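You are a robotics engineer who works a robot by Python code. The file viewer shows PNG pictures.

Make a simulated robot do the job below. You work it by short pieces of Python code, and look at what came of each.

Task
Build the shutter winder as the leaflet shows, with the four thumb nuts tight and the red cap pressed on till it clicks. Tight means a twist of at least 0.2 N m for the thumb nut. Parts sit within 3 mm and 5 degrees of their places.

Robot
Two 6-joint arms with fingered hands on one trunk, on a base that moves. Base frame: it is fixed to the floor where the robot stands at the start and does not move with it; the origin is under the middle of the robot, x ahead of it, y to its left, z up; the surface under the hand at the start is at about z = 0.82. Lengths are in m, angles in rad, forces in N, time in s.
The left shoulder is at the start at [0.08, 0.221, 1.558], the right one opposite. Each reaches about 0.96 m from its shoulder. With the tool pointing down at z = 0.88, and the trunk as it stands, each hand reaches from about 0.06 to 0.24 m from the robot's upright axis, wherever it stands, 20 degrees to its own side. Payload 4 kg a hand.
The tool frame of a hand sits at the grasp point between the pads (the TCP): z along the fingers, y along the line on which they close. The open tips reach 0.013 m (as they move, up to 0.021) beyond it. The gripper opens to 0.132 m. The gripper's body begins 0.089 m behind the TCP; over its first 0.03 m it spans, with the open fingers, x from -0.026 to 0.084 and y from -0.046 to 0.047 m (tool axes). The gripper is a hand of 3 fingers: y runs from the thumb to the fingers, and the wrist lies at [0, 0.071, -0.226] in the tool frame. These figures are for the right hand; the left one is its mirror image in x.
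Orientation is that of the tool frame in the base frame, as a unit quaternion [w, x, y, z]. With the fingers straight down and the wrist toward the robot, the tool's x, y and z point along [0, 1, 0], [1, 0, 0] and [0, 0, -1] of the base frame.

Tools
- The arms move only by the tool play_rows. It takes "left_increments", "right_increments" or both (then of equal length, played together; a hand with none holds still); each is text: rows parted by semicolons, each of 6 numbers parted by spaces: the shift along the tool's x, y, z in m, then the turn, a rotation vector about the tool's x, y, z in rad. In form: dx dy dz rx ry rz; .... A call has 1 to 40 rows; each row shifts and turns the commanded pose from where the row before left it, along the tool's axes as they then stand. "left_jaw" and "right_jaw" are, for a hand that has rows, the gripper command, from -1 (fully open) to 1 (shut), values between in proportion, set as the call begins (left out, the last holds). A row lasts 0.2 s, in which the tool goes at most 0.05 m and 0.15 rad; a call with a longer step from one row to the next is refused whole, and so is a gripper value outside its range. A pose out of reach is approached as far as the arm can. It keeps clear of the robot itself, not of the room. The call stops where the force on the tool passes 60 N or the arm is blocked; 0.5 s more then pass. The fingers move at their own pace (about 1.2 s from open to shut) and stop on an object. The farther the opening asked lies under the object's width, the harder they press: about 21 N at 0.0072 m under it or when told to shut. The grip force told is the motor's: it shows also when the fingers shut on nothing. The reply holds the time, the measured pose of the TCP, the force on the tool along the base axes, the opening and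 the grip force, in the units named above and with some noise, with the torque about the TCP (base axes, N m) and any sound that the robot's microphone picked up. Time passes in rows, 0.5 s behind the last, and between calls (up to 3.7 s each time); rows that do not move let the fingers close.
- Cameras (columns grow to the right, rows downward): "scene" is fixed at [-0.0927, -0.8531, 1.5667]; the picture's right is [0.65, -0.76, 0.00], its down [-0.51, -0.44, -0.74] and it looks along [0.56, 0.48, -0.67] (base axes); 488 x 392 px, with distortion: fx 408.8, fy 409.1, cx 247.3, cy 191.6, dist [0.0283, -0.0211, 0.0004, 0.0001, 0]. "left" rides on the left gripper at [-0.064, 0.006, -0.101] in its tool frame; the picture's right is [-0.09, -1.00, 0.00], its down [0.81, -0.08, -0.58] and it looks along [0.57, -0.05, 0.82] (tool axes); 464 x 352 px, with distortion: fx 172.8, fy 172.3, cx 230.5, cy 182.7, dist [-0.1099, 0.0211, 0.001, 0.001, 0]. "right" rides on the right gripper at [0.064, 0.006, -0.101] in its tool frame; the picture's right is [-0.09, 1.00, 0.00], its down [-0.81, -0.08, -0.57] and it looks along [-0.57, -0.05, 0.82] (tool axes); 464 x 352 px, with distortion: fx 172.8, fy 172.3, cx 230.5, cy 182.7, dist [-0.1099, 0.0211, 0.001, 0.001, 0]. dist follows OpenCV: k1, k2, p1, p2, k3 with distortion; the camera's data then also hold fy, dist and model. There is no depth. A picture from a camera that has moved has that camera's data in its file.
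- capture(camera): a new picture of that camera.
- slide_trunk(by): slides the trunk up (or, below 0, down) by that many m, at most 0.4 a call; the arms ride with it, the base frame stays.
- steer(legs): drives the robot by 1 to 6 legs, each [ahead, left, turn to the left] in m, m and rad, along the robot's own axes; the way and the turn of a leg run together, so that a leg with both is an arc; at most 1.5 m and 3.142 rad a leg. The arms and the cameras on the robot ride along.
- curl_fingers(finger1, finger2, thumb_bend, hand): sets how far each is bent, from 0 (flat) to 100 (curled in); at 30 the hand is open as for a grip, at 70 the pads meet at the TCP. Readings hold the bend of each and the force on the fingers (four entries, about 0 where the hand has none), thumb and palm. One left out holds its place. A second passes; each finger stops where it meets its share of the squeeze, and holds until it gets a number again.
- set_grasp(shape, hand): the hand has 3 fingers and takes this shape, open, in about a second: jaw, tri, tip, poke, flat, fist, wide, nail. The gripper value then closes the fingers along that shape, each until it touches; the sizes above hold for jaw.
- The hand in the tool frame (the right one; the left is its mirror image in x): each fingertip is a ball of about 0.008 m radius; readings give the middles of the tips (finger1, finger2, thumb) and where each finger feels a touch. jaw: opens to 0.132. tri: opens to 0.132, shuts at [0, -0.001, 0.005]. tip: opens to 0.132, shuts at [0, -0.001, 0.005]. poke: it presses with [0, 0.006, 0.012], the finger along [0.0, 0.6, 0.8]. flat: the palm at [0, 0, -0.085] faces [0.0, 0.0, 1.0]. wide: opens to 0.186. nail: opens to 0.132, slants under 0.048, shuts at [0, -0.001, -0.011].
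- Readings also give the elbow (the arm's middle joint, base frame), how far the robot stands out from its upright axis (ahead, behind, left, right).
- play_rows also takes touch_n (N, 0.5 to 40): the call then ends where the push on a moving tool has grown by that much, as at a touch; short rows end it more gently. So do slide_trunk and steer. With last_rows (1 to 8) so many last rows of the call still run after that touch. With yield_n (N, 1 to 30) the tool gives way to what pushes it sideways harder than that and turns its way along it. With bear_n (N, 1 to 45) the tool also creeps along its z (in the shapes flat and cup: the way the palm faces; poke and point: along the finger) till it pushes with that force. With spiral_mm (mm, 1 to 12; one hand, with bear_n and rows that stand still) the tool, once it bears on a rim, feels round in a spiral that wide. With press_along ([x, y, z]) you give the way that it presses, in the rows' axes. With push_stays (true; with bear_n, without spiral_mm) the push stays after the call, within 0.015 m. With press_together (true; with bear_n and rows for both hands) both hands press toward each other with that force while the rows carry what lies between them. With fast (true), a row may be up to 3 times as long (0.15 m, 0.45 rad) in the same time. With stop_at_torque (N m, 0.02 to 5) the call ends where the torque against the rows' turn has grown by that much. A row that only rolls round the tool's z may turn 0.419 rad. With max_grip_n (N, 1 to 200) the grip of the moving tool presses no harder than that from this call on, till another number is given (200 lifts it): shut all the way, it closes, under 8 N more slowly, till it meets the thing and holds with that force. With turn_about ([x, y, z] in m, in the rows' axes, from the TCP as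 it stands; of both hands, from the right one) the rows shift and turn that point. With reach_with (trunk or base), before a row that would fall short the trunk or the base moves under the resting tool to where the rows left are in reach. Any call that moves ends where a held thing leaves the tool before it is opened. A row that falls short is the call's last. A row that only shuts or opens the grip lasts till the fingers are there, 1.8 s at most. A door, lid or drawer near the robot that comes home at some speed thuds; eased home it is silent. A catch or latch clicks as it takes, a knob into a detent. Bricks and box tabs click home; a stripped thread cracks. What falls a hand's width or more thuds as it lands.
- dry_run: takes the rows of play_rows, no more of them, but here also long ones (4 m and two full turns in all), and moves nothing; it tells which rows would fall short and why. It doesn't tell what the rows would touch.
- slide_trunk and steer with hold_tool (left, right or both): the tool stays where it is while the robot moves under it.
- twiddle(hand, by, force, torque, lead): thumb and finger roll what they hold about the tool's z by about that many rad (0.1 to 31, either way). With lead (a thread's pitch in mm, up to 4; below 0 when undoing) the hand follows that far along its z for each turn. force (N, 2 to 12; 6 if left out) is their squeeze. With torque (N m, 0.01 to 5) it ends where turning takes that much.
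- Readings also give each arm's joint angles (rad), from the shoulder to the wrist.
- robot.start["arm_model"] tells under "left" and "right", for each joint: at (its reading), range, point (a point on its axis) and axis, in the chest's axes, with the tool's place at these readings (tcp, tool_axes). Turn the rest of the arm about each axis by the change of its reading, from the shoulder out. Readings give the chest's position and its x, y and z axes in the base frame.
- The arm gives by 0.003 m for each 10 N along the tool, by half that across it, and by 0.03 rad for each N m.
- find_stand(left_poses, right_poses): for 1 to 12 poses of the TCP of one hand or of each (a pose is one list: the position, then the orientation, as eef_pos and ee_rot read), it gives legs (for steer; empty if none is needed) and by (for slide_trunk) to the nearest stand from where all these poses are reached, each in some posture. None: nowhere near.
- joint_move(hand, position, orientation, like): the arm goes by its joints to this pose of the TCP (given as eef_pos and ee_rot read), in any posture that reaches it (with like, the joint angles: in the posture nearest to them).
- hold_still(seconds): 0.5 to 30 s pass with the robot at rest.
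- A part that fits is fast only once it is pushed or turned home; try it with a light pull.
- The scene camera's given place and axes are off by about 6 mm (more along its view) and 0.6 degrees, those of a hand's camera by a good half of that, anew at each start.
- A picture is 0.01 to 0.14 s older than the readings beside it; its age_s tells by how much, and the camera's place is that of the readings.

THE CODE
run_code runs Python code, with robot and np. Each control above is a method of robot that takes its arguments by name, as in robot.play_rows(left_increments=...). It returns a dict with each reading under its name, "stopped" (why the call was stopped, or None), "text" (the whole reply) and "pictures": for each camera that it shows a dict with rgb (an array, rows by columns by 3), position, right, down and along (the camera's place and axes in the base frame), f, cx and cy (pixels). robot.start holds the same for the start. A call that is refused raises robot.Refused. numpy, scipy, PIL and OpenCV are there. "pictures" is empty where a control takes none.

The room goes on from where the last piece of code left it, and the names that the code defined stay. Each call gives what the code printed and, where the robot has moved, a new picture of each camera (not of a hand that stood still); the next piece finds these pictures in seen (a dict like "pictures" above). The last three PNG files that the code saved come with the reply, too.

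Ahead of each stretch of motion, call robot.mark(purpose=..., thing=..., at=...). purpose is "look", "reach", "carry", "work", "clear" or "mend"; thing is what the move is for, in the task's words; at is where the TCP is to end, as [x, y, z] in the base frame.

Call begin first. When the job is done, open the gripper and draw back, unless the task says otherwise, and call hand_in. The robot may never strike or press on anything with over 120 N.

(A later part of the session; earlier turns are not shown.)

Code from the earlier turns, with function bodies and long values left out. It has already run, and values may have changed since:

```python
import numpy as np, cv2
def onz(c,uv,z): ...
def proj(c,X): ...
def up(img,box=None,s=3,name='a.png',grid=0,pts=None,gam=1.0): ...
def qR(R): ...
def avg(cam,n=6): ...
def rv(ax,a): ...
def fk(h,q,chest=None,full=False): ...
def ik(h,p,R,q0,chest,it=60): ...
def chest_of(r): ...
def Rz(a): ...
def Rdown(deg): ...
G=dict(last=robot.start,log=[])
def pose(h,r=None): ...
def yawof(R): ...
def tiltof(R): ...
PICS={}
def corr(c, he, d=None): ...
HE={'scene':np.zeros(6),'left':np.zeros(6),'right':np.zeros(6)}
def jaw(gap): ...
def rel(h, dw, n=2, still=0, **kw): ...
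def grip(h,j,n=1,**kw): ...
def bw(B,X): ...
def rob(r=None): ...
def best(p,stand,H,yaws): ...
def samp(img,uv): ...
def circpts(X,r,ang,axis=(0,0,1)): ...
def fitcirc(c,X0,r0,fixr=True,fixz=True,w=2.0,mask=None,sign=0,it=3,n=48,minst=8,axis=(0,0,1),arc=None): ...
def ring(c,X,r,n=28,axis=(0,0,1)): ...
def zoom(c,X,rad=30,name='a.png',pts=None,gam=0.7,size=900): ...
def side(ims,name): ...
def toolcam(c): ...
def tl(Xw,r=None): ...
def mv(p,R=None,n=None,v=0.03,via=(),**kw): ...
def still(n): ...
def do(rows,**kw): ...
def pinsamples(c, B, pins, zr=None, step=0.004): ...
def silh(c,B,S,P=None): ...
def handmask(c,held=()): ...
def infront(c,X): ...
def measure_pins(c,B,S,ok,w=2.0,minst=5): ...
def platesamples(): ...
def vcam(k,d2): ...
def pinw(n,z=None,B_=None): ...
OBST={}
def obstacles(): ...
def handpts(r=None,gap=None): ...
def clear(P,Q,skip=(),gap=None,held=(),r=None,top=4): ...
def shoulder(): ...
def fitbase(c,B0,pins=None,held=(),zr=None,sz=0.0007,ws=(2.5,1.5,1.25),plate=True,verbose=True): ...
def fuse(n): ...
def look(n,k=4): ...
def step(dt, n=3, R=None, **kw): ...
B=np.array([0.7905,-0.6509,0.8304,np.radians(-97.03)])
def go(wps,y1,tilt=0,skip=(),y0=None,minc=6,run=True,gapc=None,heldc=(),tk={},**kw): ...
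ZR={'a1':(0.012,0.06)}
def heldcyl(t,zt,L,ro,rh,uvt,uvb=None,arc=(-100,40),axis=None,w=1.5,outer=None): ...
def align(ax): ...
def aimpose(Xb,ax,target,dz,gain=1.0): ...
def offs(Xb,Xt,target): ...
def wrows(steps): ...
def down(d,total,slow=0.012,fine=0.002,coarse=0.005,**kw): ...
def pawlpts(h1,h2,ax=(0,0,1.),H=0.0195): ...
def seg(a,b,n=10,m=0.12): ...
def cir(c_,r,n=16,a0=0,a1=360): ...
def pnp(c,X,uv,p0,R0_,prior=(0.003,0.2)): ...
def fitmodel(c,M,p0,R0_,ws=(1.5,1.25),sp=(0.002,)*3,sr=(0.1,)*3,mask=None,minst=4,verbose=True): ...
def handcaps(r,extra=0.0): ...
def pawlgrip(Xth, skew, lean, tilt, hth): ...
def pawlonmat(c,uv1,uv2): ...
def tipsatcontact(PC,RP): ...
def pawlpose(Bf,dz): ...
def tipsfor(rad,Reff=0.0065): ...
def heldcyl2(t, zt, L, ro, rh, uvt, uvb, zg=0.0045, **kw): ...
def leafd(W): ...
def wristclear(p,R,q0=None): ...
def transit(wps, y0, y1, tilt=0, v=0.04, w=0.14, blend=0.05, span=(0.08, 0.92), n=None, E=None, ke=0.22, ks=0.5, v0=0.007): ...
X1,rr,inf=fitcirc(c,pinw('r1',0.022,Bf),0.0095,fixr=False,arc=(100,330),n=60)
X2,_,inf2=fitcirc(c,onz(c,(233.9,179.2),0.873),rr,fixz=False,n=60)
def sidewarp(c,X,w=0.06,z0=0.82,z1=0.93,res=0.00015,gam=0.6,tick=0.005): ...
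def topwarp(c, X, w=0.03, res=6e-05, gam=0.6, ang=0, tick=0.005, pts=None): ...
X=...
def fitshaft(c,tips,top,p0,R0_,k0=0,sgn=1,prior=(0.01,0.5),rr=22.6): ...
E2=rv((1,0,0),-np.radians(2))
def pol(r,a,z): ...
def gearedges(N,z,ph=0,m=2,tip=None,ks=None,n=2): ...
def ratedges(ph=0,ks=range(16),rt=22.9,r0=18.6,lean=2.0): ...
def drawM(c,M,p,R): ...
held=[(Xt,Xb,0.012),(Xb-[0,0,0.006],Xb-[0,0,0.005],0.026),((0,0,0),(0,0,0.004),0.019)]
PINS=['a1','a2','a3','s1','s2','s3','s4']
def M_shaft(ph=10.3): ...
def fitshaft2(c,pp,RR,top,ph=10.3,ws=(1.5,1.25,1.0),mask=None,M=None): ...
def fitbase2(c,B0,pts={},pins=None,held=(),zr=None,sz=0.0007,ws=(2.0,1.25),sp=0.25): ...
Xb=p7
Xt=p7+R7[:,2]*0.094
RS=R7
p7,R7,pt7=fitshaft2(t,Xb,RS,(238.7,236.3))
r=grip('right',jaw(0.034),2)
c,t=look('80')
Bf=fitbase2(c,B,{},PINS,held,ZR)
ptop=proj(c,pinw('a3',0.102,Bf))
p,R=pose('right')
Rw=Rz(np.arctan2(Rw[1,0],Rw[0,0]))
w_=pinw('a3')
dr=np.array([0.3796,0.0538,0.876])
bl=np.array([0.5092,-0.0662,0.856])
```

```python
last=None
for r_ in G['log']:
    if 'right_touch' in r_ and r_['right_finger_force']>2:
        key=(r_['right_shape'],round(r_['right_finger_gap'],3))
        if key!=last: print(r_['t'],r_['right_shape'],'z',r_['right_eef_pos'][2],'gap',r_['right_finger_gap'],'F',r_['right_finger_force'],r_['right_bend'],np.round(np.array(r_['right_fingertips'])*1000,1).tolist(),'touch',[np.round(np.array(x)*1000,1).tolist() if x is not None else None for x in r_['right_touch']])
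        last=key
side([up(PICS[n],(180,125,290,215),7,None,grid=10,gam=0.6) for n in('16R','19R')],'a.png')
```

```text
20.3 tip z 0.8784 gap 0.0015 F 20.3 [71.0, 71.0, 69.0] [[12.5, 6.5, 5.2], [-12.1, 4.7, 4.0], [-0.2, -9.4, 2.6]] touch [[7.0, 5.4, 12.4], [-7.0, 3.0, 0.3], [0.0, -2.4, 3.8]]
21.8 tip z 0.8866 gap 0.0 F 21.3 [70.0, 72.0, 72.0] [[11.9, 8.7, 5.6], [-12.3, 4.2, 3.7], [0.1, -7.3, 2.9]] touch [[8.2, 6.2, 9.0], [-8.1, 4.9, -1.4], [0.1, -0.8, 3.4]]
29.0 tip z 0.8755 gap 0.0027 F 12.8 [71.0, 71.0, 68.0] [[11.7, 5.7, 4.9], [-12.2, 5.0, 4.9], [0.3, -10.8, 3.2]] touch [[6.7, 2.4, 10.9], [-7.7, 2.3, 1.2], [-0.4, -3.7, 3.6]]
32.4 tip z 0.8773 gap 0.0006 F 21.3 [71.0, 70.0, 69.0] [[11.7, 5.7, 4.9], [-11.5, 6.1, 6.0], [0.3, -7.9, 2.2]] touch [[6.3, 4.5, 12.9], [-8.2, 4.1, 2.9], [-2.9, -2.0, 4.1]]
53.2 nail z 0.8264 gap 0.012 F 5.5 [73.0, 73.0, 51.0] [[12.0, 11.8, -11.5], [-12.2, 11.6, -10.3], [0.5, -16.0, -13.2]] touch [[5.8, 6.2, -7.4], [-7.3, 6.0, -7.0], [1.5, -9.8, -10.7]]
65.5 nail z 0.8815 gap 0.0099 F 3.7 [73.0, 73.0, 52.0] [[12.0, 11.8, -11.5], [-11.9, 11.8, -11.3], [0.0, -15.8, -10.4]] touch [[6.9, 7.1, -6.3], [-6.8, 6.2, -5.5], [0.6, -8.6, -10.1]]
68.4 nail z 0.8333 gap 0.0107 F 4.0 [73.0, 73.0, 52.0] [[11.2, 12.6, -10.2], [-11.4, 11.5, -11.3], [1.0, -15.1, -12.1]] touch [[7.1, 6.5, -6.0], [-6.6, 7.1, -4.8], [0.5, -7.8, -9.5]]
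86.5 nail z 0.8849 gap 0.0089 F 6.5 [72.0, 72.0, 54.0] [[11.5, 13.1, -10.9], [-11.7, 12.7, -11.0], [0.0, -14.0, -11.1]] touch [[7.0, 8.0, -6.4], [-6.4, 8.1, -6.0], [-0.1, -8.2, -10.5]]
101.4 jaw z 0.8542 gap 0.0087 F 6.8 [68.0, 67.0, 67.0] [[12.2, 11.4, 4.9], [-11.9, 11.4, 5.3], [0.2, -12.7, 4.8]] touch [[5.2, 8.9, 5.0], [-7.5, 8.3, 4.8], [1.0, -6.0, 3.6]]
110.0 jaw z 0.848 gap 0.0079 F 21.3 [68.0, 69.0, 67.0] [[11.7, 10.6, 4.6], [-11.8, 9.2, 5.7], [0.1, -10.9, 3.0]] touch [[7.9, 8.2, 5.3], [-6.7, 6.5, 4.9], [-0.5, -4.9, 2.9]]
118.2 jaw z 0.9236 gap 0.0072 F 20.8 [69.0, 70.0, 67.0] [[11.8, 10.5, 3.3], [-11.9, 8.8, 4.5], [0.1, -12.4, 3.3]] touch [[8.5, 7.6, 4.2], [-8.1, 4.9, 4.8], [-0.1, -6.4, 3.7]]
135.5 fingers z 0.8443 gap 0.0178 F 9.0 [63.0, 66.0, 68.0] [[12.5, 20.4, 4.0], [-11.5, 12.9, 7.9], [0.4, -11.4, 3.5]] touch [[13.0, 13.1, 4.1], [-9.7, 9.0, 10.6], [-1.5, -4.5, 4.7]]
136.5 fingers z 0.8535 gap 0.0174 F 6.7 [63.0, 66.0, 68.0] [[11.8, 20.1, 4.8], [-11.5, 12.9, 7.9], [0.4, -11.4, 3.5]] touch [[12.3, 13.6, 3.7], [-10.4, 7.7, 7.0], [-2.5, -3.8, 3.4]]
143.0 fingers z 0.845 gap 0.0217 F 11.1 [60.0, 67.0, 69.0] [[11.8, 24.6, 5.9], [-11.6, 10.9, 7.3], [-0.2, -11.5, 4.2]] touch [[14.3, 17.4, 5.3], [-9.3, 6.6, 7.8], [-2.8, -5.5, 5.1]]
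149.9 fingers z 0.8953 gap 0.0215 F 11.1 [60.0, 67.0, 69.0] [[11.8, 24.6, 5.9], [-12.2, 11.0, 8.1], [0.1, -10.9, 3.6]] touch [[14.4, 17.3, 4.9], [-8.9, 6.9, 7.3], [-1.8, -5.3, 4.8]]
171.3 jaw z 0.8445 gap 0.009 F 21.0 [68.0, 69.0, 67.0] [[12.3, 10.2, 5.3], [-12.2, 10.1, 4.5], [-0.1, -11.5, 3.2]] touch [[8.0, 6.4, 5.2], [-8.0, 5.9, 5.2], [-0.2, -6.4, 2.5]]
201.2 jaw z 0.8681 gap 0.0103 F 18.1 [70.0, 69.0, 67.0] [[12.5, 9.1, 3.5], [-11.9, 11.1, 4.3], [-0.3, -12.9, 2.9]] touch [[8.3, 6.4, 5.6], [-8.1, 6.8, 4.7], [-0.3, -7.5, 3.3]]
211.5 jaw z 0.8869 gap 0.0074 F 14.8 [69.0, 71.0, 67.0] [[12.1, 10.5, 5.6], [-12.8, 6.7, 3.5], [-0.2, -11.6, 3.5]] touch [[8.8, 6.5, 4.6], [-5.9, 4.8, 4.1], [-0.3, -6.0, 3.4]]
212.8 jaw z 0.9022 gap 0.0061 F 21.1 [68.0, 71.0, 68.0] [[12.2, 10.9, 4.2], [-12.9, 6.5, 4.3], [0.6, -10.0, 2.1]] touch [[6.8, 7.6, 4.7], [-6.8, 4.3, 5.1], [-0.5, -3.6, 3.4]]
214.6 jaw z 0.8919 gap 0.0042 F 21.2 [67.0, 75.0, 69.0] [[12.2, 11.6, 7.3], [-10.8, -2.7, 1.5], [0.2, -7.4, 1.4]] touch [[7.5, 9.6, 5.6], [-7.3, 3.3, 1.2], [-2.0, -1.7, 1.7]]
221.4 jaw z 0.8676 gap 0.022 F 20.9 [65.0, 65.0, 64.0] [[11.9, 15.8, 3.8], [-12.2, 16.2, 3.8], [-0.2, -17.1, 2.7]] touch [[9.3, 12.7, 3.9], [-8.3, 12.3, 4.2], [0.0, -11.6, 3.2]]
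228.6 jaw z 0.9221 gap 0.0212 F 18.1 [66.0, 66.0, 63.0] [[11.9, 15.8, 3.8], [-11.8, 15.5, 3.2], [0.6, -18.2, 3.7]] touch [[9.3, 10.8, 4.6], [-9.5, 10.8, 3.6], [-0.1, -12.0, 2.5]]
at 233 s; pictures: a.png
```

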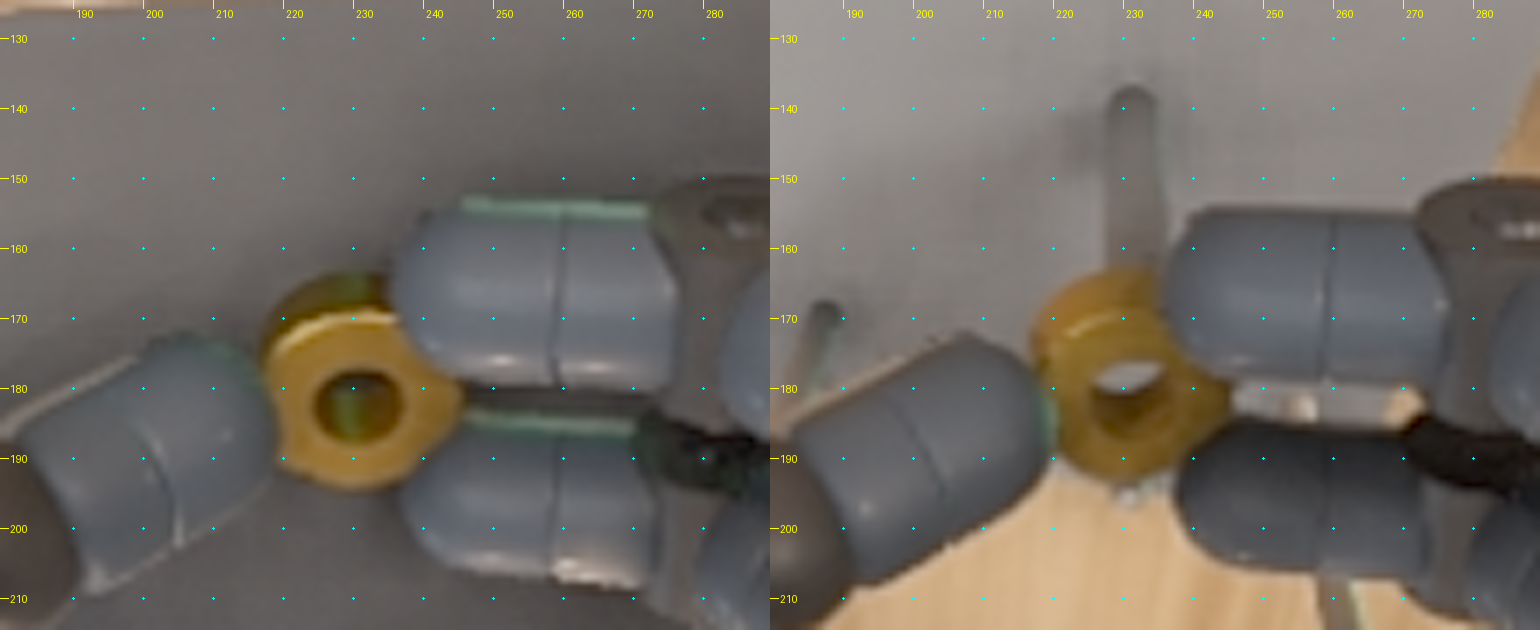

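```python
print(best(dr,rob(),1.448,[160,170,180,190,200,210,220]),best(dr+[0,0,0.07],rob(),1.448,[160,170,180,190,200,210,220]))
a1=pinw('a1',0)
for y in (70,83,95,105,115,125,135):
    R=Rdown(y)@E2; p=a1+[0,0,0.058]
    print(y,best(p+[0,0,0.07],rob(),1.448,[y]),clear([p],[R],skip=('a1',),gap=0.015,top=2),clear([p],[R],skip=('a1',),gap=0.03,top=3),wristclear(p,R))
```

```text
[0.19, 0.29, 0.39, 0.5, 0.6, 0.64, 0.62] [0.04, 0.14, 0.24, 0.34, 0.44, 0.53, 0.53]
70 [0.21] [('s2', 11.6), ('a2', 12.1)] [('s2', 8.8), ('a2', 8.8), ('w2', 22.3)] {'m': np.float64(0.38), 'cyl': 53, 'low': 70, 'fore': 58, 'palm': 104}
83 [0.33] [('a2', 10.2), ('s1', 17.2)] [('a2', 6.5), ('s1', 15.9), ('s2', 15.9)] {'m': np.float64(0.49), 'cyl': 55, 'low': 73, 'fore': 57, 'palm': 104}
95 [0.44] [('a2', 11.8), ('s1', 11.9)] [('a2', 8.5), ('s1', 9.2), ('w2', 22.2)] {'m': np.float64(0.6), 'cyl': 62, 'low': 78, 'fore': 61, 'palm': 104}
105 [0.53] [('s1', 10.0), ('a2', 15.0)] [('s1', 6.2), ('a2', 12.5), ('w2', 23.7)] {'m': np.float64(0.68), 'cyl': 70, 'low': 84, 'fore': 67, 'palm': 104}
115 [0.61] [('s1', 11.1), ('a2', 19.3)] [('s1', 7.1), ('a2', 17.6), ('w2', 25.9)] {'m': np.float64(0.77), 'cyl': 79, 'low': 91, 'fore': 73, 'palm': 103}
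125 [0.53] [('s1', 14.4), ('a2', 24.3)] [('s1', 10.8), ('a2', 23.3), ('ro1', 27.3)] {'m': np.float64(0.6), 'cyl': 90, 'low': 98, 'fore': 82, 'palm': 103}
135 [0.34] [('s1', 10.9), ('a2', 29.2)] [('s1', 6.8), ('ro1', 27.9), ('a2', 29.2)] {'m': np.float64(0.4), 'cyl': 101, 'low': 103, 'fore': 93, 'palm': 102}
at 233 s; pictures: none, as the robot has not moved
```

```python
E2=rv((1,0,0),-np.radians(2)); R=Rdown(210)@E2; p0=pose('right')[0]
pg=np.r_[dr[:2],0.8765]-R@[0,0.0015,0]
p=pg+[0,0,0.022]
wps=[(np.r_[p0[:2],0.968],0.015),(np.array([0.68,-0.55,0.965]),0.08),(np.r_[p[0]+0.02,p[1]-0.04,0.935],0.04),p]
kw=dict(skip=('drum','a3','sh4','sh5'),tk=dict(span=(0.1,0.88),E=E2,v=0.046))
pl=go(wps,210,run=False,gapc=0.036,**kw)
robot.mark(purpose='reach',thing='drum',at=[float(x) for x in pg])
r=go(wps,210,gapc=0.036,**kw)
c,t=look('81')
X,rr,inf=fitcirc(c,dr,0.0045,w=4); print(X,rr,inf['rms'],tl(X)*1000)
X2,rr,inf=fitcirc(c,X,0.012,fixr=False); print(X2,rr,inf['rms'])
zoom(c,X,70,'b.png',pts=np.vstack([ring(c,X,0.012),ring(c,X,0.0045),ring(c,X-[0,0,0.018],0.042,80)]),gam=0.8)
```

```text
clear [('s3', 1.8), ('a2', 8.6), ('sh1', 10.5), ('sh2', 12.2), ('w2', 12.6)]
  check right rows 28 minmargin 0.11 endmargin 0.63 maxerr 0.0000 maxdq 0.17 q [-1.21  0.14  0.    1.67 -0.51 -1.38 -2.27]
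  clear [('s3', 1.8), ('a2', 8.6), ('sh1', 10.5), ('sh2', 12.2), ('w2', 12.6)]
Traceback (most recent call last):
  File "code138", line 8, in <module>
    r=go(wps,210,gapc=0.036,**kw)
  File "code43", line 7, in go
    if min(v for k,v in cl if k!='table')<minc: raise Exception('too close')
                                                ^^^^^^^^^^^^^^^^^^^^^^^^^^^^
Exception: too close
at 233 s; pictures: none, as the robot has not moved
```

```python
P_,Q_=pl['right']; print([clear([a],[b],skip=kw['skip'],top=1) for a,b in zip(P_[:9],Q_[:9])])
r=go(wps,210,minc=2,**kw)
c,t=look('81')
X,rr,inf=fitcirc(c,dr,0.0045,w=4); print(X,rr,inf['rms'],tl(X)*1000)
X2,rr,inf=fitcirc(c,X,0.012,fixr=False); print(X2,rr,inf['rms'])
zoom(c,X,70,'b.png',pts=np.vstack([ring(c,X,0.012),ring(c,X,0.0045),ring(c,X-[0,0,0.018],0.042,80)]),gam=0.8)
```

```text
[[('s3', 1.7)], [('s3', 3.8)], [('sh1', 10.3)], [('sh3', 16.9)], [('sh3', 21.7)], [('sh3', 46.7)], [('s1', 69.8)], [('p2', 61.3)], [('p1', 58.3)]]
  clear [('s3', 1.7), ('a2', 8.6), ('sh1', 9.4), ('sh2', 11.1), ('w2', 12.8)]
Traceback (most recent call last):
  File "code139", line 2, in <module>
    r=go(wps,210,minc=2,**kw)
  File "code43", line 7, in go
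    if min(v for k,v in cl if k!='table')<minc: raise Exception('too close')
                                                ^^^^^^^^^^^^^^^^^^^^^^^^^^^^
Exception: too close
at 233 s; pictures: none, as the robot has not moved
```

```python
r=go(wps,210,minc=1.5,**kw)
c,t=look('81')
X,rr,inf=fitcirc(c,dr,0.0045,w=4); print(X,rr,inf['rms'],tl(X)*1000)
X2,rr,inf=fitcirc(c,X,0.012,fixr=False); print(X2,rr,inf['rms'])
zoom(c,X,70,'b.png',pts=np.vstack([ring(c,X,0.012),ring(c,X,0.0045),ring(c,X-[0,0,0.018],0.042,80)]),gam=0.8)
```

```text
clear [('s3', 1.7), ('a2', 8.6), ('sh1', 9.4), ('sh2', 11.1), ('w2', 12.8)]
  check right rows 28 minmargin 0.11 endmargin 0.63 maxerr 0.0000 maxdq 0.17 q [-1.21  0.14  0.    1.67 -0.51 -1.38 -2.27]
t 239.5 stopped: None
  right [0.3825 0.0554 0.8965] yaw -150.2 z [-0.0329 -0.0249 -0.9991] F [-0.6, -0.2, 0.9] T [-0.01, -0.01, -0.02] gap 0.034 grip 0.1 ff [0.0, 0.0, 0.0, 0.1, 0.1, 0.0]
  > right joints allow a turn about the tool's z of: [1.047, -0.524]
  err right [ 1.6018  0.8505 -1.9477] mm [-0.4299  0.1496 -0.1529] deg
[0.38   0.0528 0.876 ] 0.0045 0.26 [ 0.5418  2.5133 20.3796]
[0.3804 0.0526 0.876 ] 0.01190196156950461 0.2
at 239 s; pictures: scene, right, b.png
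```

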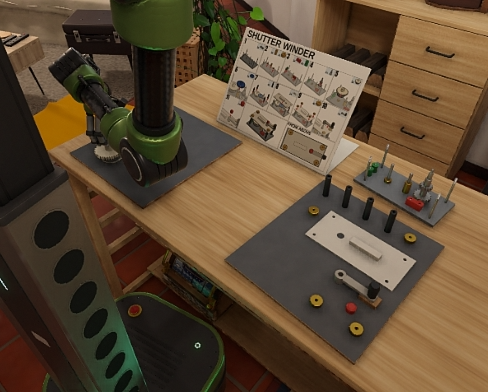

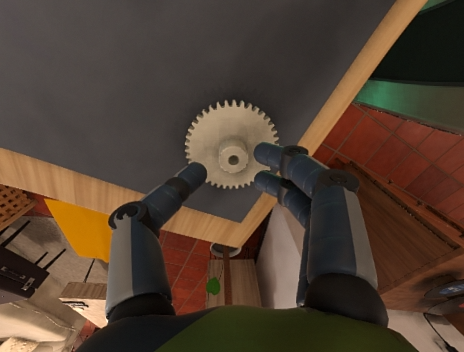

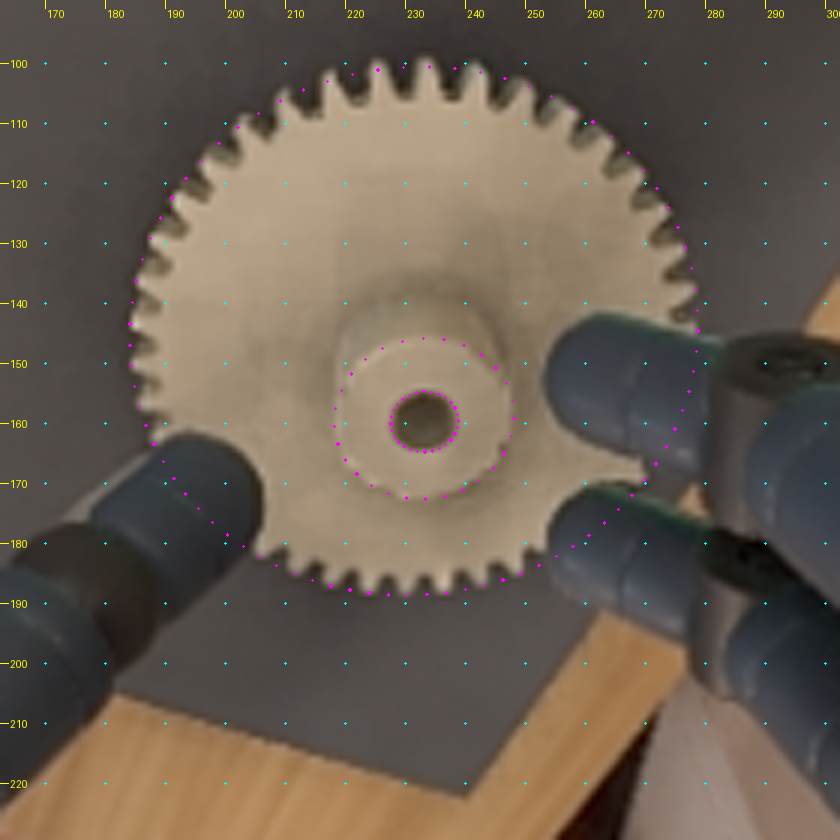

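```python
p,R=pose('right'); pg=np.array([0.3802,0.0527,0.8760])-R@[0,0.001,0]
r=mv(pg,R,n=4,touch_n=2.5)
r=grip('right',jaw(0.006),2)
print(r['right_fingertips'],r.get('right_touch'))
c,t=look('82')
zoom(t,[0,0,0.015],70,'b.png',gam=0.8)
```

```text
check right rows 4 minmargin 0.64 endmargin 0.66 maxerr 0.0000 maxdq 0.02 q [-1.21  0.13  0.    1.62 -0.51 -1.33 -2.24]
t 241.9 stopped: None
  right [0.3786 0.0539 0.8768] yaw -150.2 z [-0.0336 -0.0221 -0.9992] F [-0.3, 0.0, -0.9] T [0.01, -0.02, 0.01] gap 0.034 grip 0.0 ff [0.1, 0.0, 0.1, 0.1, 0.0, 0.0]
  > right joints allow a turn about the tool's z of: [1.222, -0.524]
  err right [-2.467   0.7034  0.8417] mm [0.1769 0.0028 0.0279] deg
t 243.0 stopped: None
  right [0.3804 0.0542 0.8753] yaw -150.2 z [-0.0336 -0.0221 -0.9992] F [0.5, -0.4, -0.1] T [0.0, 0.02, 0.0] gap 0.0173 grip 20.7 ff [8.7, 8.8, 0.0, 0.1, 17.5, 0.1]
  > right joints allow a turn about the tool's z of: [1.222, -0.524]
[[0.0121, 0.0149, 0.0052], [-0.0131, 0.0154, 0.0039], [-0.0003, -0.0134, 0.0018]] [[0.0074, 0.0108, 0.0039], [-0.008, 0.0108, 0.0038], [0.0002, -0.008, 0.0038]]
at 243 s; pictures: scene, right, b.png
```

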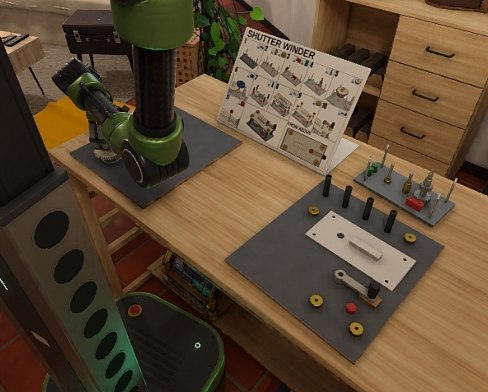

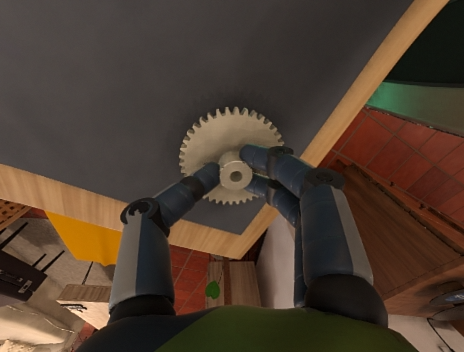

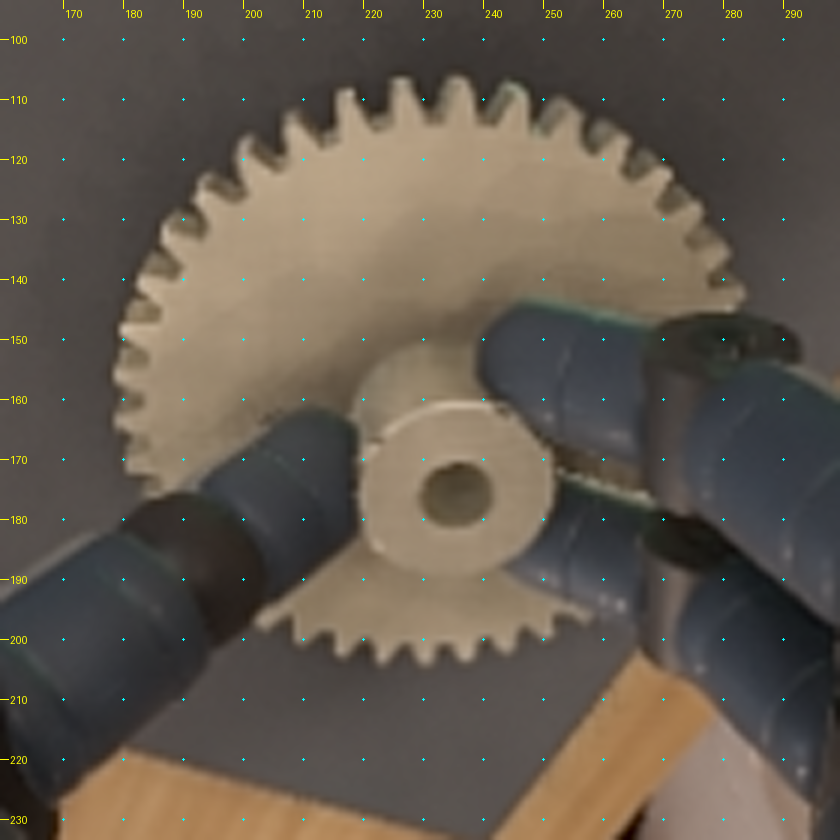

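```python
robot.mark(purpose='carry',thing='drum',at=[float(x) for x in pinw('a1',0.058)])
r=rel('right',[0,0,0.012],n=3)
print(r['right_fingertips'],r.get('right_touch'))
c,t=look('83')
src='''
def phase(c,X,R,N,r,mask=None):
    a=np.radians(np.arange(0,360,0.5)); W=np.array(X)+np.c_[r*np.cos(a),r*np.sin(a),0*a]@R.T; uv=proj(c,W); I=samp(c['rgb'],uv).mean(1); ok=mask(uv) if mask else np.ones(len(a),bool)
    I=I-np.convolve(np.r_[I,I,I],np.ones(int(720/N))/int(720/N),'same')[720:1440]
    z=(I*ok*np.exp(1j*N*a)).sum(); return np.degrees(np.angle(z))/N
def M_drum(hh=18.0,tip=42.0,ph=0): return gearedges(40,50-hh,ph,tip=tip)+cir((0,0,50),4.5,24)+cir((0,0,50),11.9,24)
'''
open('lib10.py','a').write(src); exec(src)
c81=fuse('81R'); m81=handmask(c81); f0=np.array([0.3801,0.0527,0.826])
ph=phase(c81,f0+[0,0,0.032],np.eye(3),40,0.040,m81); print(ph)
for hh in (16,17,18,19):
  for tip in (42,42.4):
    print(hh,tip); pq,RQ,pts=fitmodel(c81,M_drum(hh,tip),f0,Rz(np.radians(ph)),mask=m81,sp=(0.002,0.002,0.002)); print(np.degrees(RQ[:2,2]))
zoom(c81,f0+[0,0,0.04],60,'b.png',pts=pts,gam=0.8)
zoom(t,[0,0,0.015],70,'a.png',gam=0.8)
```

```text
t 244.1 stopped: None
  right [0.3812 0.0543 0.888 ] yaw -150.2 z [-0.0336 -0.0221 -0.9992] F [-0.8, -0.4, -0.9] T [0.02, 0.02, -0.01] gap 0.017 grip 20.9 ff [9.2, 9.2, 0.1, 0.0, 18.4, 0.0]
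  > right joints allow a turn about the tool's z of: [1.047, -0.524]
[[0.0121, 0.0149, 0.0052], [-0.0121, 0.0146, 0.0047], [-0.0003, -0.0134, 0.0018]] [[0.0086, 0.011, 0.0045], [-0.008, 0.0114, 0.0037], [-0.0004, -0.0074, 0.003]]
4.286324074784809
16 42
  fit p [380.7  52.1 825.1] sd [0.16 0.19 0.24] [0.21 0.22 0.07] n 172 med 0.66
[-0.4872  0.4849]
16 42.4
  fit p [380.8  51.9 825.1] sd [0.17 0.2  0.26] [0.22 0.23 0.07] n 175 med 0.7
[-0.6352  0.8621]
17 42
  fit p [380.5  52.3 825.9] sd [0.15 0.16 0.21] [0.18 0.21 0.06] n 175 med 0.48
[-0.2586  0.3161]
17 42.4
  fit p [380.6  52.2 825.8] sd [0.16 0.18 0.23] [0.21 0.22 0.07] n 175 med 0.51
[-0.4211  0.4922]
18 42
  fit p [380.2  52.7 826.3] sd [0.14 0.15 0.2 ] [0.18 0.21 0.06] n 176 med 0.59
[ 0.0519 -0.148 ]
18 42.4
  fit p [380.3  52.7 826.1] sd [0.16 0.18 0.24] [0.21 0.23 0.07] n 176 med 0.64
[-0.0767 -0.04  ]
19 42
  fit p [380.   53.  826.9] sd [0.14 0.15 0.21] [0.19 0.21 0.06] n 175 med 0.68
[ 0.2269 -0.4907]
19 42.4
  fit p [379.7  53.5 826. ] sd [0.16 0.17 0.23] [0.21 0.23 0.07] n 176 med 0.82
[ 0.5162 -0.6517]
at 244 s; pictures: scene, right, b.png, a.png
```

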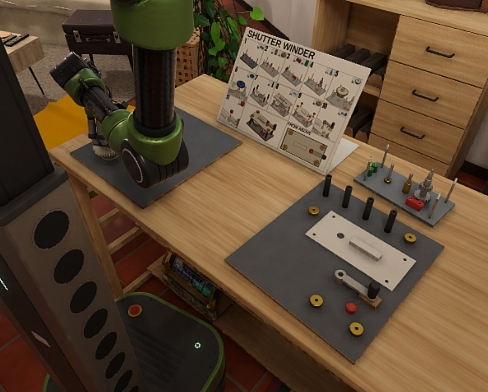

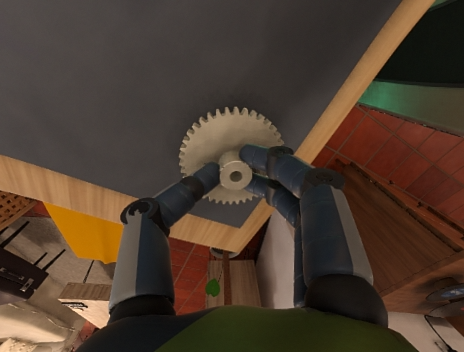

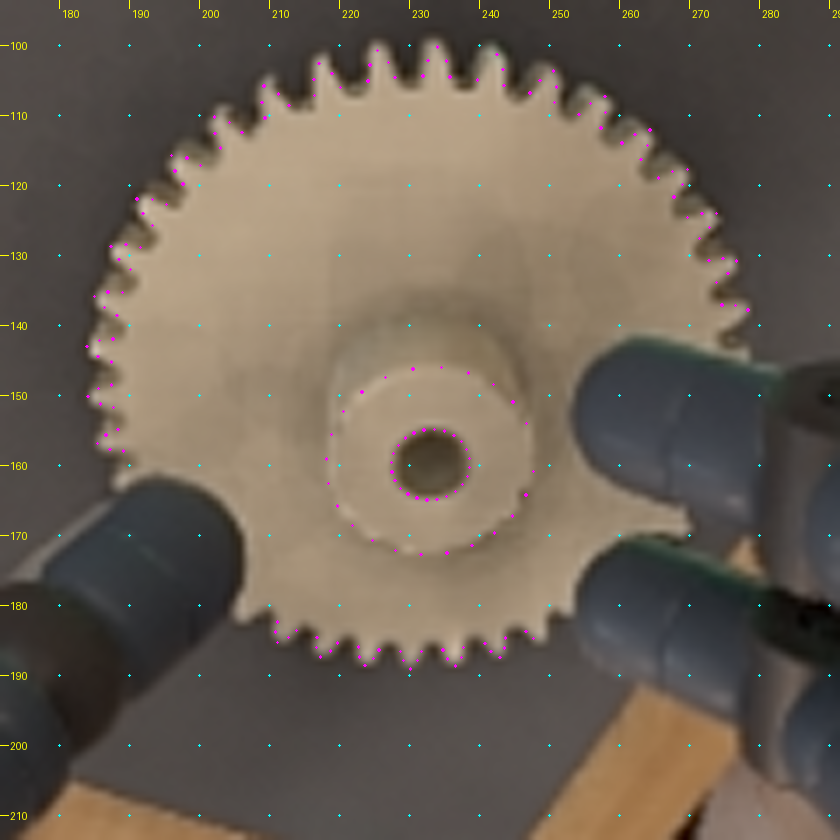

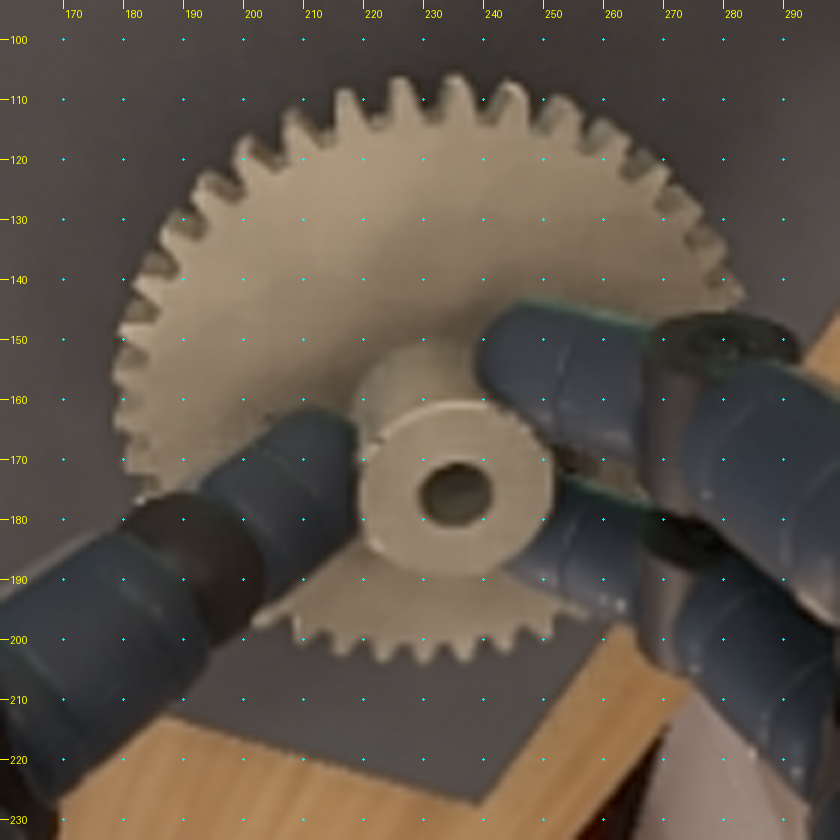

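```python
MD=M_drum(17.7,42.2)
p,R=pose('right'); m=handmask(c)
top=onz(t,(235.4,175.9),-0.0008); ax=np.array([0,-0.035,1]); ax/=np.linalg.norm(ax); ft=top+ax*0.05
R0_=align(ax).T@np.diag([1,-1,-1.]); ph=phase(t,ft-ax*0.0323,R0_,40,0.040,m); R0_=R0_@Rz(np.radians(ph))
Xb,RS,pts=fitmodel(t,MD,ft,R0_,mask=m,ws=(1.5,1.25,1.0)); Xt=Xb+RS[:,2]*0.05; print(Xb*1000,Xt*1000,np.degrees(RS[:2,2]))
E1=align(Xb-Xt); R=Rdown(122)@E1
p0=pose('right')[0]; p=pinw('a1')+[0,0,0.008]-R@Xb
OBST.pop('drum',None)
hc=[(Xb+[0.024*np.cos(a),0.024*np.sin(a),-0.005],0.005) for a in np.linspace(0,6.28,16)]+[(Xb+[0.038*np.cos(a),0.038*np.sin(a),-0.028],0.005) for a in np.linspace(0,6.28,24)]
wps=[(np.r_[p0[:2]+[0.02,-0.03],0.945],0.04),(np.array([0.66,-0.52,0.972]),0.1),(np.r_[p[0],p[1],0.974],0.012),p]
kw=dict(skip=('a1',),heldc=hc,tk=dict(span=(0.1,0.9),E=E1,v=0.042))
r=go(wps,122,**kw)
c,t=look('84'); held=[(Xt,Xb,0.012),(Xb-[0,0,0.028],Xb-[0,0,0.027],0.044)]
m=handmask(c)
Xb,RS,pts=fitmodel(t,MD,Xb,RS,mask=m,ws=(2,1.25,1.0)); Xt=Xb+RS[:,2]*0.05; print(Xb*1000,Xt*1000,np.degrees(RS[:2,2]))
PINS=['a2','s1','s2','s3','s4']
Bf,pts2=fitbase(c,B,held=held,zr=ZR,pins=PINS)
up(c,None,3,'b.png',pts=np.vstack([pts,pts2]))
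d=offs(Xb,Xt,pinw('a1',B_=Bf))
```

```text
fit p [-0.5 -0.9 48.4] sd [0.17 0.13 0.18] [0.2  0.17 0.07] n 133 med 0.49
[-0.4912 -0.9259 48.3739] [-0.7686  3.6226 -1.4181] [-0.3179  5.2122]
  clear [('table', 11.5), ('s1', 14.3), ('s2', 23.0), ('a2', 23.1), ('p1', 29.0)]
  check right rows 27 minmargin 0.30 endmargin 0.56 maxerr 0.0000 maxdq 0.14 q [ 0.51  0.46  0.    1.37 -0.38 -1.35 -2.45]
t 245.8 stopped: stopped in row 7 (right hand): the held thing left the tool; the commanded pose is now the measured one
  right [ 0.428  -0.0254  0.9472] yaw -152.3 z [-0.0319 -0.0181 -0.9993] F [1.0, 0.3, 0.1] T [-0.03, -0.02, -0.02] gap 0.0043 grip 18.6 ff [0.0, 0.0, 0.0, 0.1, 0.1, 0.1]
  > right joints allow a turn about the tool's z of: [0.873, -0.524]
  > stopped in row 7 (right hand): the held thing left the tool; the commanded pose is now the measured one
  err right [-369.8183  579.2284   -2.454 ] mm [-1.3017 -3.1992 85.724 ] deg
  fit p [ 0.3 -1.  48.2] sd [1.12 0.51 1.08] [0.8  1.47 0.39] n 18 med 0.59
[ 0.252  -1.0093 48.2228] [-2.2918  3.3963 -1.5177] [-2.915   5.0485]
Traceback (most recent call last):
  File "code143", line 17, in <module>
    Bf,pts2=fitbase(c,B,held=held,zr=ZR,pins=PINS)
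            ~~~~~~~^^^^^^^^^^^^^^^^^^^^^^^^^^^^^^^
IndexError: too many indices for array: array is 1-dimensional, but 2 were indexed
at 246 s; pictures: scene, right
```

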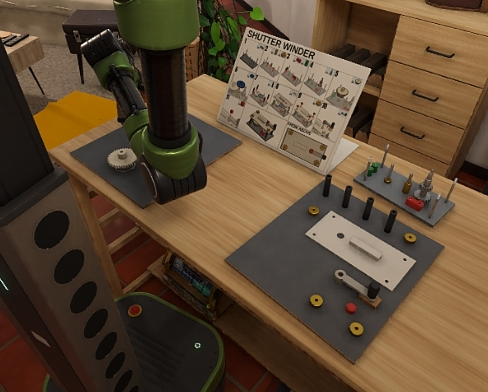

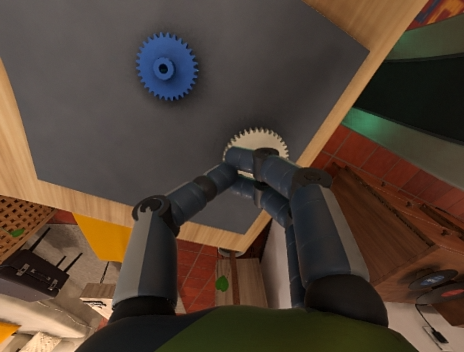

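```python
G['yaw']=208
s=corr(avg('scene',12),HE['scene'])
c,t=look('85')
side([zoom(s,np.array([122,160.]),28,None,size=700),zoom(c,np.array([256,160.]),45,None,size=700)],'a.png')
print(G['last']['text'][-600:])
```

```text
.0019], [-0.0116, 0.0038, 0.0023], [0.0, -0.0019, -0.0005]]
right_joint angles: [-1.061, -0.012, 0.0, 1.997, -0.445, -1.485, -2.44]
right_elbow: [0.2721, -0.3739, 1.0724]
right joints allow a turn about the tool's z of: [0.873, -0.524]
trunk travel left (down, up): [-0.701, 0.139]
robot x, y, heading: [0.1384, -0.2003, 0.204]
stands out: [0.373, 0.29, 0.79, 0.314]
chest position: [0.1389, -0.1975, 1.448]
chest axes: [[0.9804, 0.197, -0.0009], [-0.197, 0.9804, -0.0026], [0.0004, 0.0028, 1.0]]
stopped in row 7 (right hand): the held thing left the tool; the commanded pose is now the measured one
at 246 s; pictures: a.png
```

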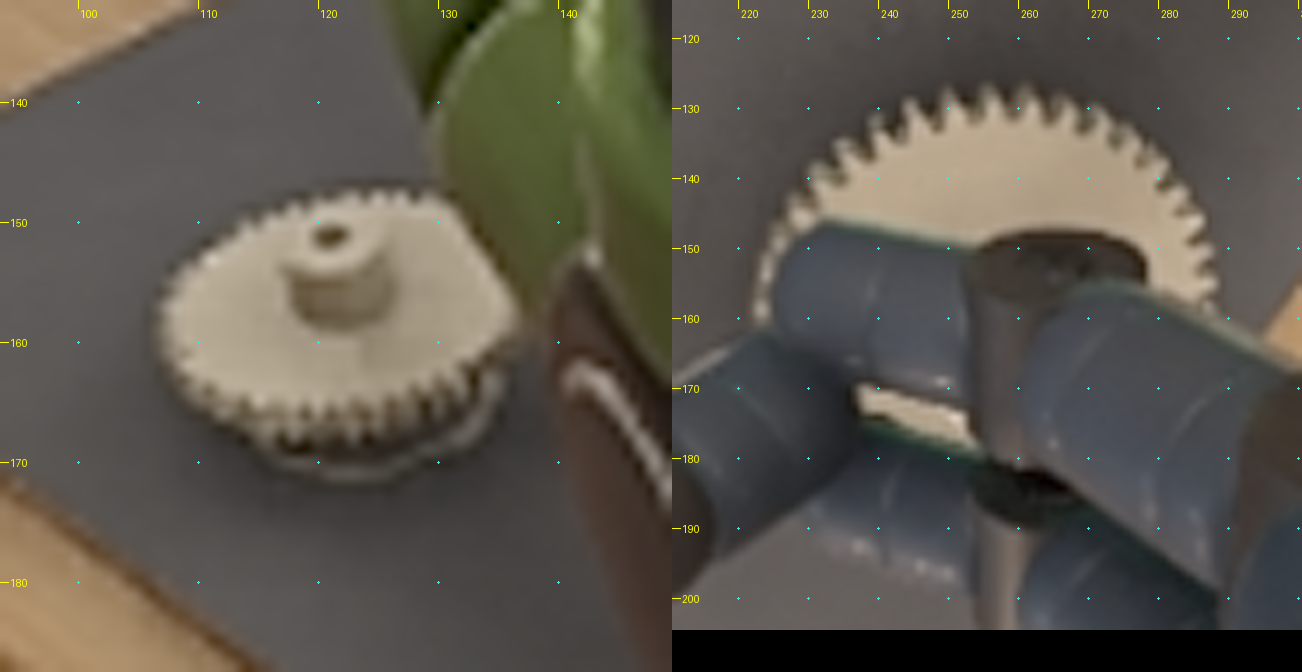

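```python
dr=onz(s,(120.9,151.1),0.876); print(dr)
X,rr,inf=fitcirc(c,dr-[0,0,0.018],0.0405,w=4,mask=handmask(c)); print(X,inf['rms'],inf['n'])
print(best(dr,rob(),1.448,[-100,-90,-80,-70,-60,-50,-40,-30]))
a1=pinw('a1',0); a2=pinw('a2',0)
for y in (-160,-170,-175,-180,-187):
    R=Rdown(y); p=a1+[0,0,0.008+0.026+0.0045]
    print(y,best(p+[0,0,0.08],rob(),1.448,[y]),best(p,rob(),1.448,[y]),clear([p],[R],skip=('a1',),gap=0.076,top=3),clear([p],[R],skip=('a1',),gap=0.092,top=3))
for y in (-160,-170,-175,-180,-187):
    R=Rdown(y); p=a2+[0,0,0.033+0.014+0.0045]
    print(y,best(p+[0,0,0.08],rob(),1.448,[y]),best(p,rob(),1.448,[y]),clear([p],[R],skip=('a2',),gap=0.056,top=3),clear([p],[R],skip=('a2',),gap=0.072,top=3))
```

```text
[ 0.3804 -0.0052  0.876 ]
[ 0.3799 -0.0068  0.858 ] 0.27 12
[0.02, 0.25, 0.46, 0.65, 0.65, 0.55, 0.44, 0.33]
-160 [0.64] [0.76] [('s2', 6.9), ('w2', 24.8), ('ro2', 28.6)] [('s2', 7.0), ('w2', 29.4), ('ro2', 31.2)]
-170 [0.47] [0.56] [('s2', 16.1), ('table', 31.3), ('w2', 32.6)] [('s2', 16.4), ('table', 31.3), ('sh3', 35.0)]
-175 [0.37] [0.46] [('s2', 20.7), ('s1', 30.7), ('table', 31.3)] [('s2', 21.0), ('table', 31.3), ('s1', 31.5)]
-180 [0.28] [0.35] [('s2', 25.3), ('s1', 26.3), ('table', 31.3)] [('s2', 25.7), ('s1', 27.1), ('table', 31.3)]
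-187 [0.14] [0.19] [('s1', 19.9), ('table', 31.3), ('s2', 31.6)] [('s1', 20.6), ('table', 31.3), ('s2', 32.1)]
-160 [0.62] [0.81] [('sh4', 7.3), ('sh1', 15.8), ('sh2', 17.5)] [('sh4', 12.0), ('sh1', 20.5), ('pawl1', 21.7)]
-170 [0.55] [0.66] [('sh4', 13.6), ('pawl1', 21.8), ('sh1', 22.1)] [('sh4', 19.0), ('pawl1', 21.7), ('q1', 25.9)]
-175 [0.46] [0.56] [('sh4', 16.7), ('pawl1', 22.1), ('w2', 24.4)] [('pawl1', 22.1), ('sh4', 22.3), ('q1', 26.9)]
-180 [0.37] [0.45] [('sh4', 19.7), ('pawl1', 22.7), ('w2', 24.4)] [('pawl1', 23.0), ('sh4', 25.6), ('q1', 28.2)]
-187 [0.23] [0.3] [('sh4', 23.8), ('pawl1', 24.0), ('w2', 24.4)] [('pawl1', 24.9), ('sh4', 30.1), ('q1', 30.7)]
at 246 s; pictures: none, as the robot has not moved
```

```python
dr=np.array([0.3801,-0.0060,0.876]); OBST['drum']=(dr[0],dr[1],0.043,0.826,0.859); OBST['drumhub']=(dr[0],dr[1],0.012,0.826,0.877)
chs=chest_of(G['last']); q0=np.array(G['last']['right_joint angles'])
pe=np.r_[dr[:2],0.915]; Re=Rdown(-60)
q1,e=ik('right',pe,Re,[-1.0,0.2,0,1.6,0.6,-1.2,2.0],chs); print(q0,q1,e)
PP=[fk('right',q0+(q1-q0)*u,chs) for u in np.linspace(0,1,13)]
for p_,R_ in PP: print(np.round(p_,3),round(tiltof(R_)),round(yawof(R_)))
print(clear([a for a,b in PP],[b for a,b in PP],gap=0.1))
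p0=pose('right')[0]
for mid in ([0.50,0.09,0.98],[0.48,0.07,0.96],[0.53,0.13,0.98]):
  for tilt in (45,55):
    try: pl=go([(np.array(mid),0.07),(pe+[0.005,0.01,0.025],0.02),pe],-60,tilt=tilt,run=False,gapc=0.1,tk=dict(span=(0.03,0.9),w=0.22))
    except Exception as ex: print(ex)
```

```text
[-1.061 -0.012  0.     1.997 -0.445 -1.485 -2.44 ] [-0.9251 -0.0198  0.      1.899   0.5671 -1.4558  2.2286] 7.105050455202462e-07
[ 0.423 -0.025  0.948] 2 -152
[0.397 0.012 0.948] 17 -169
[0.383 0.048 0.958] 33 173
[0.382 0.079 0.974] 46 152
[0.393 0.102 0.99 ] 57 129
[0.414 0.113 1.001] 64 103
[0.437 0.113 1.004] 67 75
[0.458 0.102 0.996] 64 47
[0.47  0.083 0.98 ] 57 20
[0.469 0.059 0.958] 47 -4
[0.452 0.034 0.936] 33 -25
[0.421 0.011 0.92 ] 17 -43
[ 0.38  -0.006  0.915] 0 -60
[('drum', 47.8), ('drumhub', 50.0), ('blue', 73.0), ('bluehub', 73.5)]
  clear [('drum', 47.8), ('drumhub', 50.9), ('table', 77.4), ('blue', 80.7), ('bluehub', 90.4)]
  check right rows 29 minmargin 0.08 endmargin 0.55 maxerr 0.0000 maxdq 0.22 q [-0.93 -0.02  0.    1.9   0.57 -1.46  2.23]
  clear [('drum', 47.8), ('drumhub', 50.9), ('table', 77.4), ('blue', 80.7), ('bluehub', 90.4)]
  check right rows 30 minmargin 0.21 endmargin 0.55 maxerr 0.0000 maxdq 0.23 q [-0.93 -0.02  0.    1.9   0.57 -1.46  2.23]
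  clear [('drumhub', 44.4), ('drum', 47.8), ('table', 77.4), ('blue', 80.7), ('bluehub', 86.0)]
  check right rows 29 minmargin 0.11 endmargin 0.55 maxerr 0.0000 maxdq 0.22 q [-0.93 -0.02  0.    1.9   0.57 -1.46  2.23]
  clear [('drumhub', 41.4), ('drum', 44.7), ('table', 73.4), ('blue', 79.0), ('bluehub', 83.7)]
  check right rows 29 minmargin 0.23 endmargin 0.55 maxerr 0.0000 maxdq 0.23 q [-0.93 -0.02  0.    1.9   0.57 -1.46  2.23]
  clear [('drum', 47.8), ('drumhub', 50.9), ('table', 77.4), ('blue', 80.7), ('bluehub', 90.4)]
  check right rows 30 minmargin 0.12 endmargin 0.55 maxerr 0.0000 maxdq 0.23 q [-0.93 -0.02  0.    1.9   0.57 -1.46  2.23]
  clear [('drum', 47.8), ('drumhub', 50.9), ('table', 77.4), ('blue', 80.7), ('bluehub', 90.4)]
  check right rows 31 minmargin 0.23 endmargin 0.55 maxerr 0.0000 maxdq 0.23 q [-0.93 -0.02  0.    1.9   0.57 -1.46  2.23]
at 246 s; pictures: none, as the robot has not moved
```

```python
robot.mark(purpose='mend',thing='drum',at=[float(dr[0]),float(dr[1]),0.855])
pe=np.r_[dr[:2],0.905]
r=go([(np.array([0.48,0.07,0.965]),0.07),(pe+[0.005,0.01,0.03],0.02),pe],-60,tilt=55,gapc=0.1,tk=dict(span=(0.03,0.88),w=0.22),fast=True,right_jaw=jaw(0.1))
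print(r['right_fingertips'])
c,t=look('86'); m=handmask(c)
X,rr,inf=fitcirc(c,dr,0.0045,w=4); f0=X-[0,0,0.05]
ph=phase(c,f0+[0,0,0.0323],np.eye(3),40,0.040,m)
pq,RQ,pts=fitmodel(c,MD,f0,Rz(np.radians(ph)),mask=m); print(np.degrees(RQ[:2,2]),tl(pq+RQ[:,2]*0.03)*1000)
up(c,None,2,'b.png',pts=pts)
```

```text
clear [('drum', 38.3), ('drumhub', 43.4), ('table', 67.4), ('blue', 73.2), ('bluehub', 85.0)]
  check right rows 30 minmargin 0.22 endmargin 0.58 maxerr 0.0000 maxdq 0.22 q [-0.93 -0.02  0.    1.87  0.57 -1.43  2.21]
t 252.2 stopped: None
  right [ 0.3786 -0.005   0.9055] yaw -59.8 z [ 0.0009  0.0044 -1.    ] F [-0.9, 0.1, -0.5] T [0.03, 0.0, 0.01] gap 0.1 grip 0.0 ff [0.0, 0.0, 0.1, 0.0, 0.1, 0.0]
  > right joints allow a turn about the tool's z of: [0.698, -0.873]
  err right [-1.5  1.   0.5] mm [ 0.2512 -0.0514  0.1583] deg
[[0.0125, 0.0574, 0.0054], [-0.0118, 0.059, 0.0042], [0.0004, -0.0598, 0.0041]]
  fit p [380.   -6.9 826.5] sd [0.15 0.12 0.21] [0.18 0.18 0.06] n 242 med 0.69
[0.1516 0.0369] [ 0.1979  1.759  49.111 ]
at 252 s; pictures: scene, right, b.png
```

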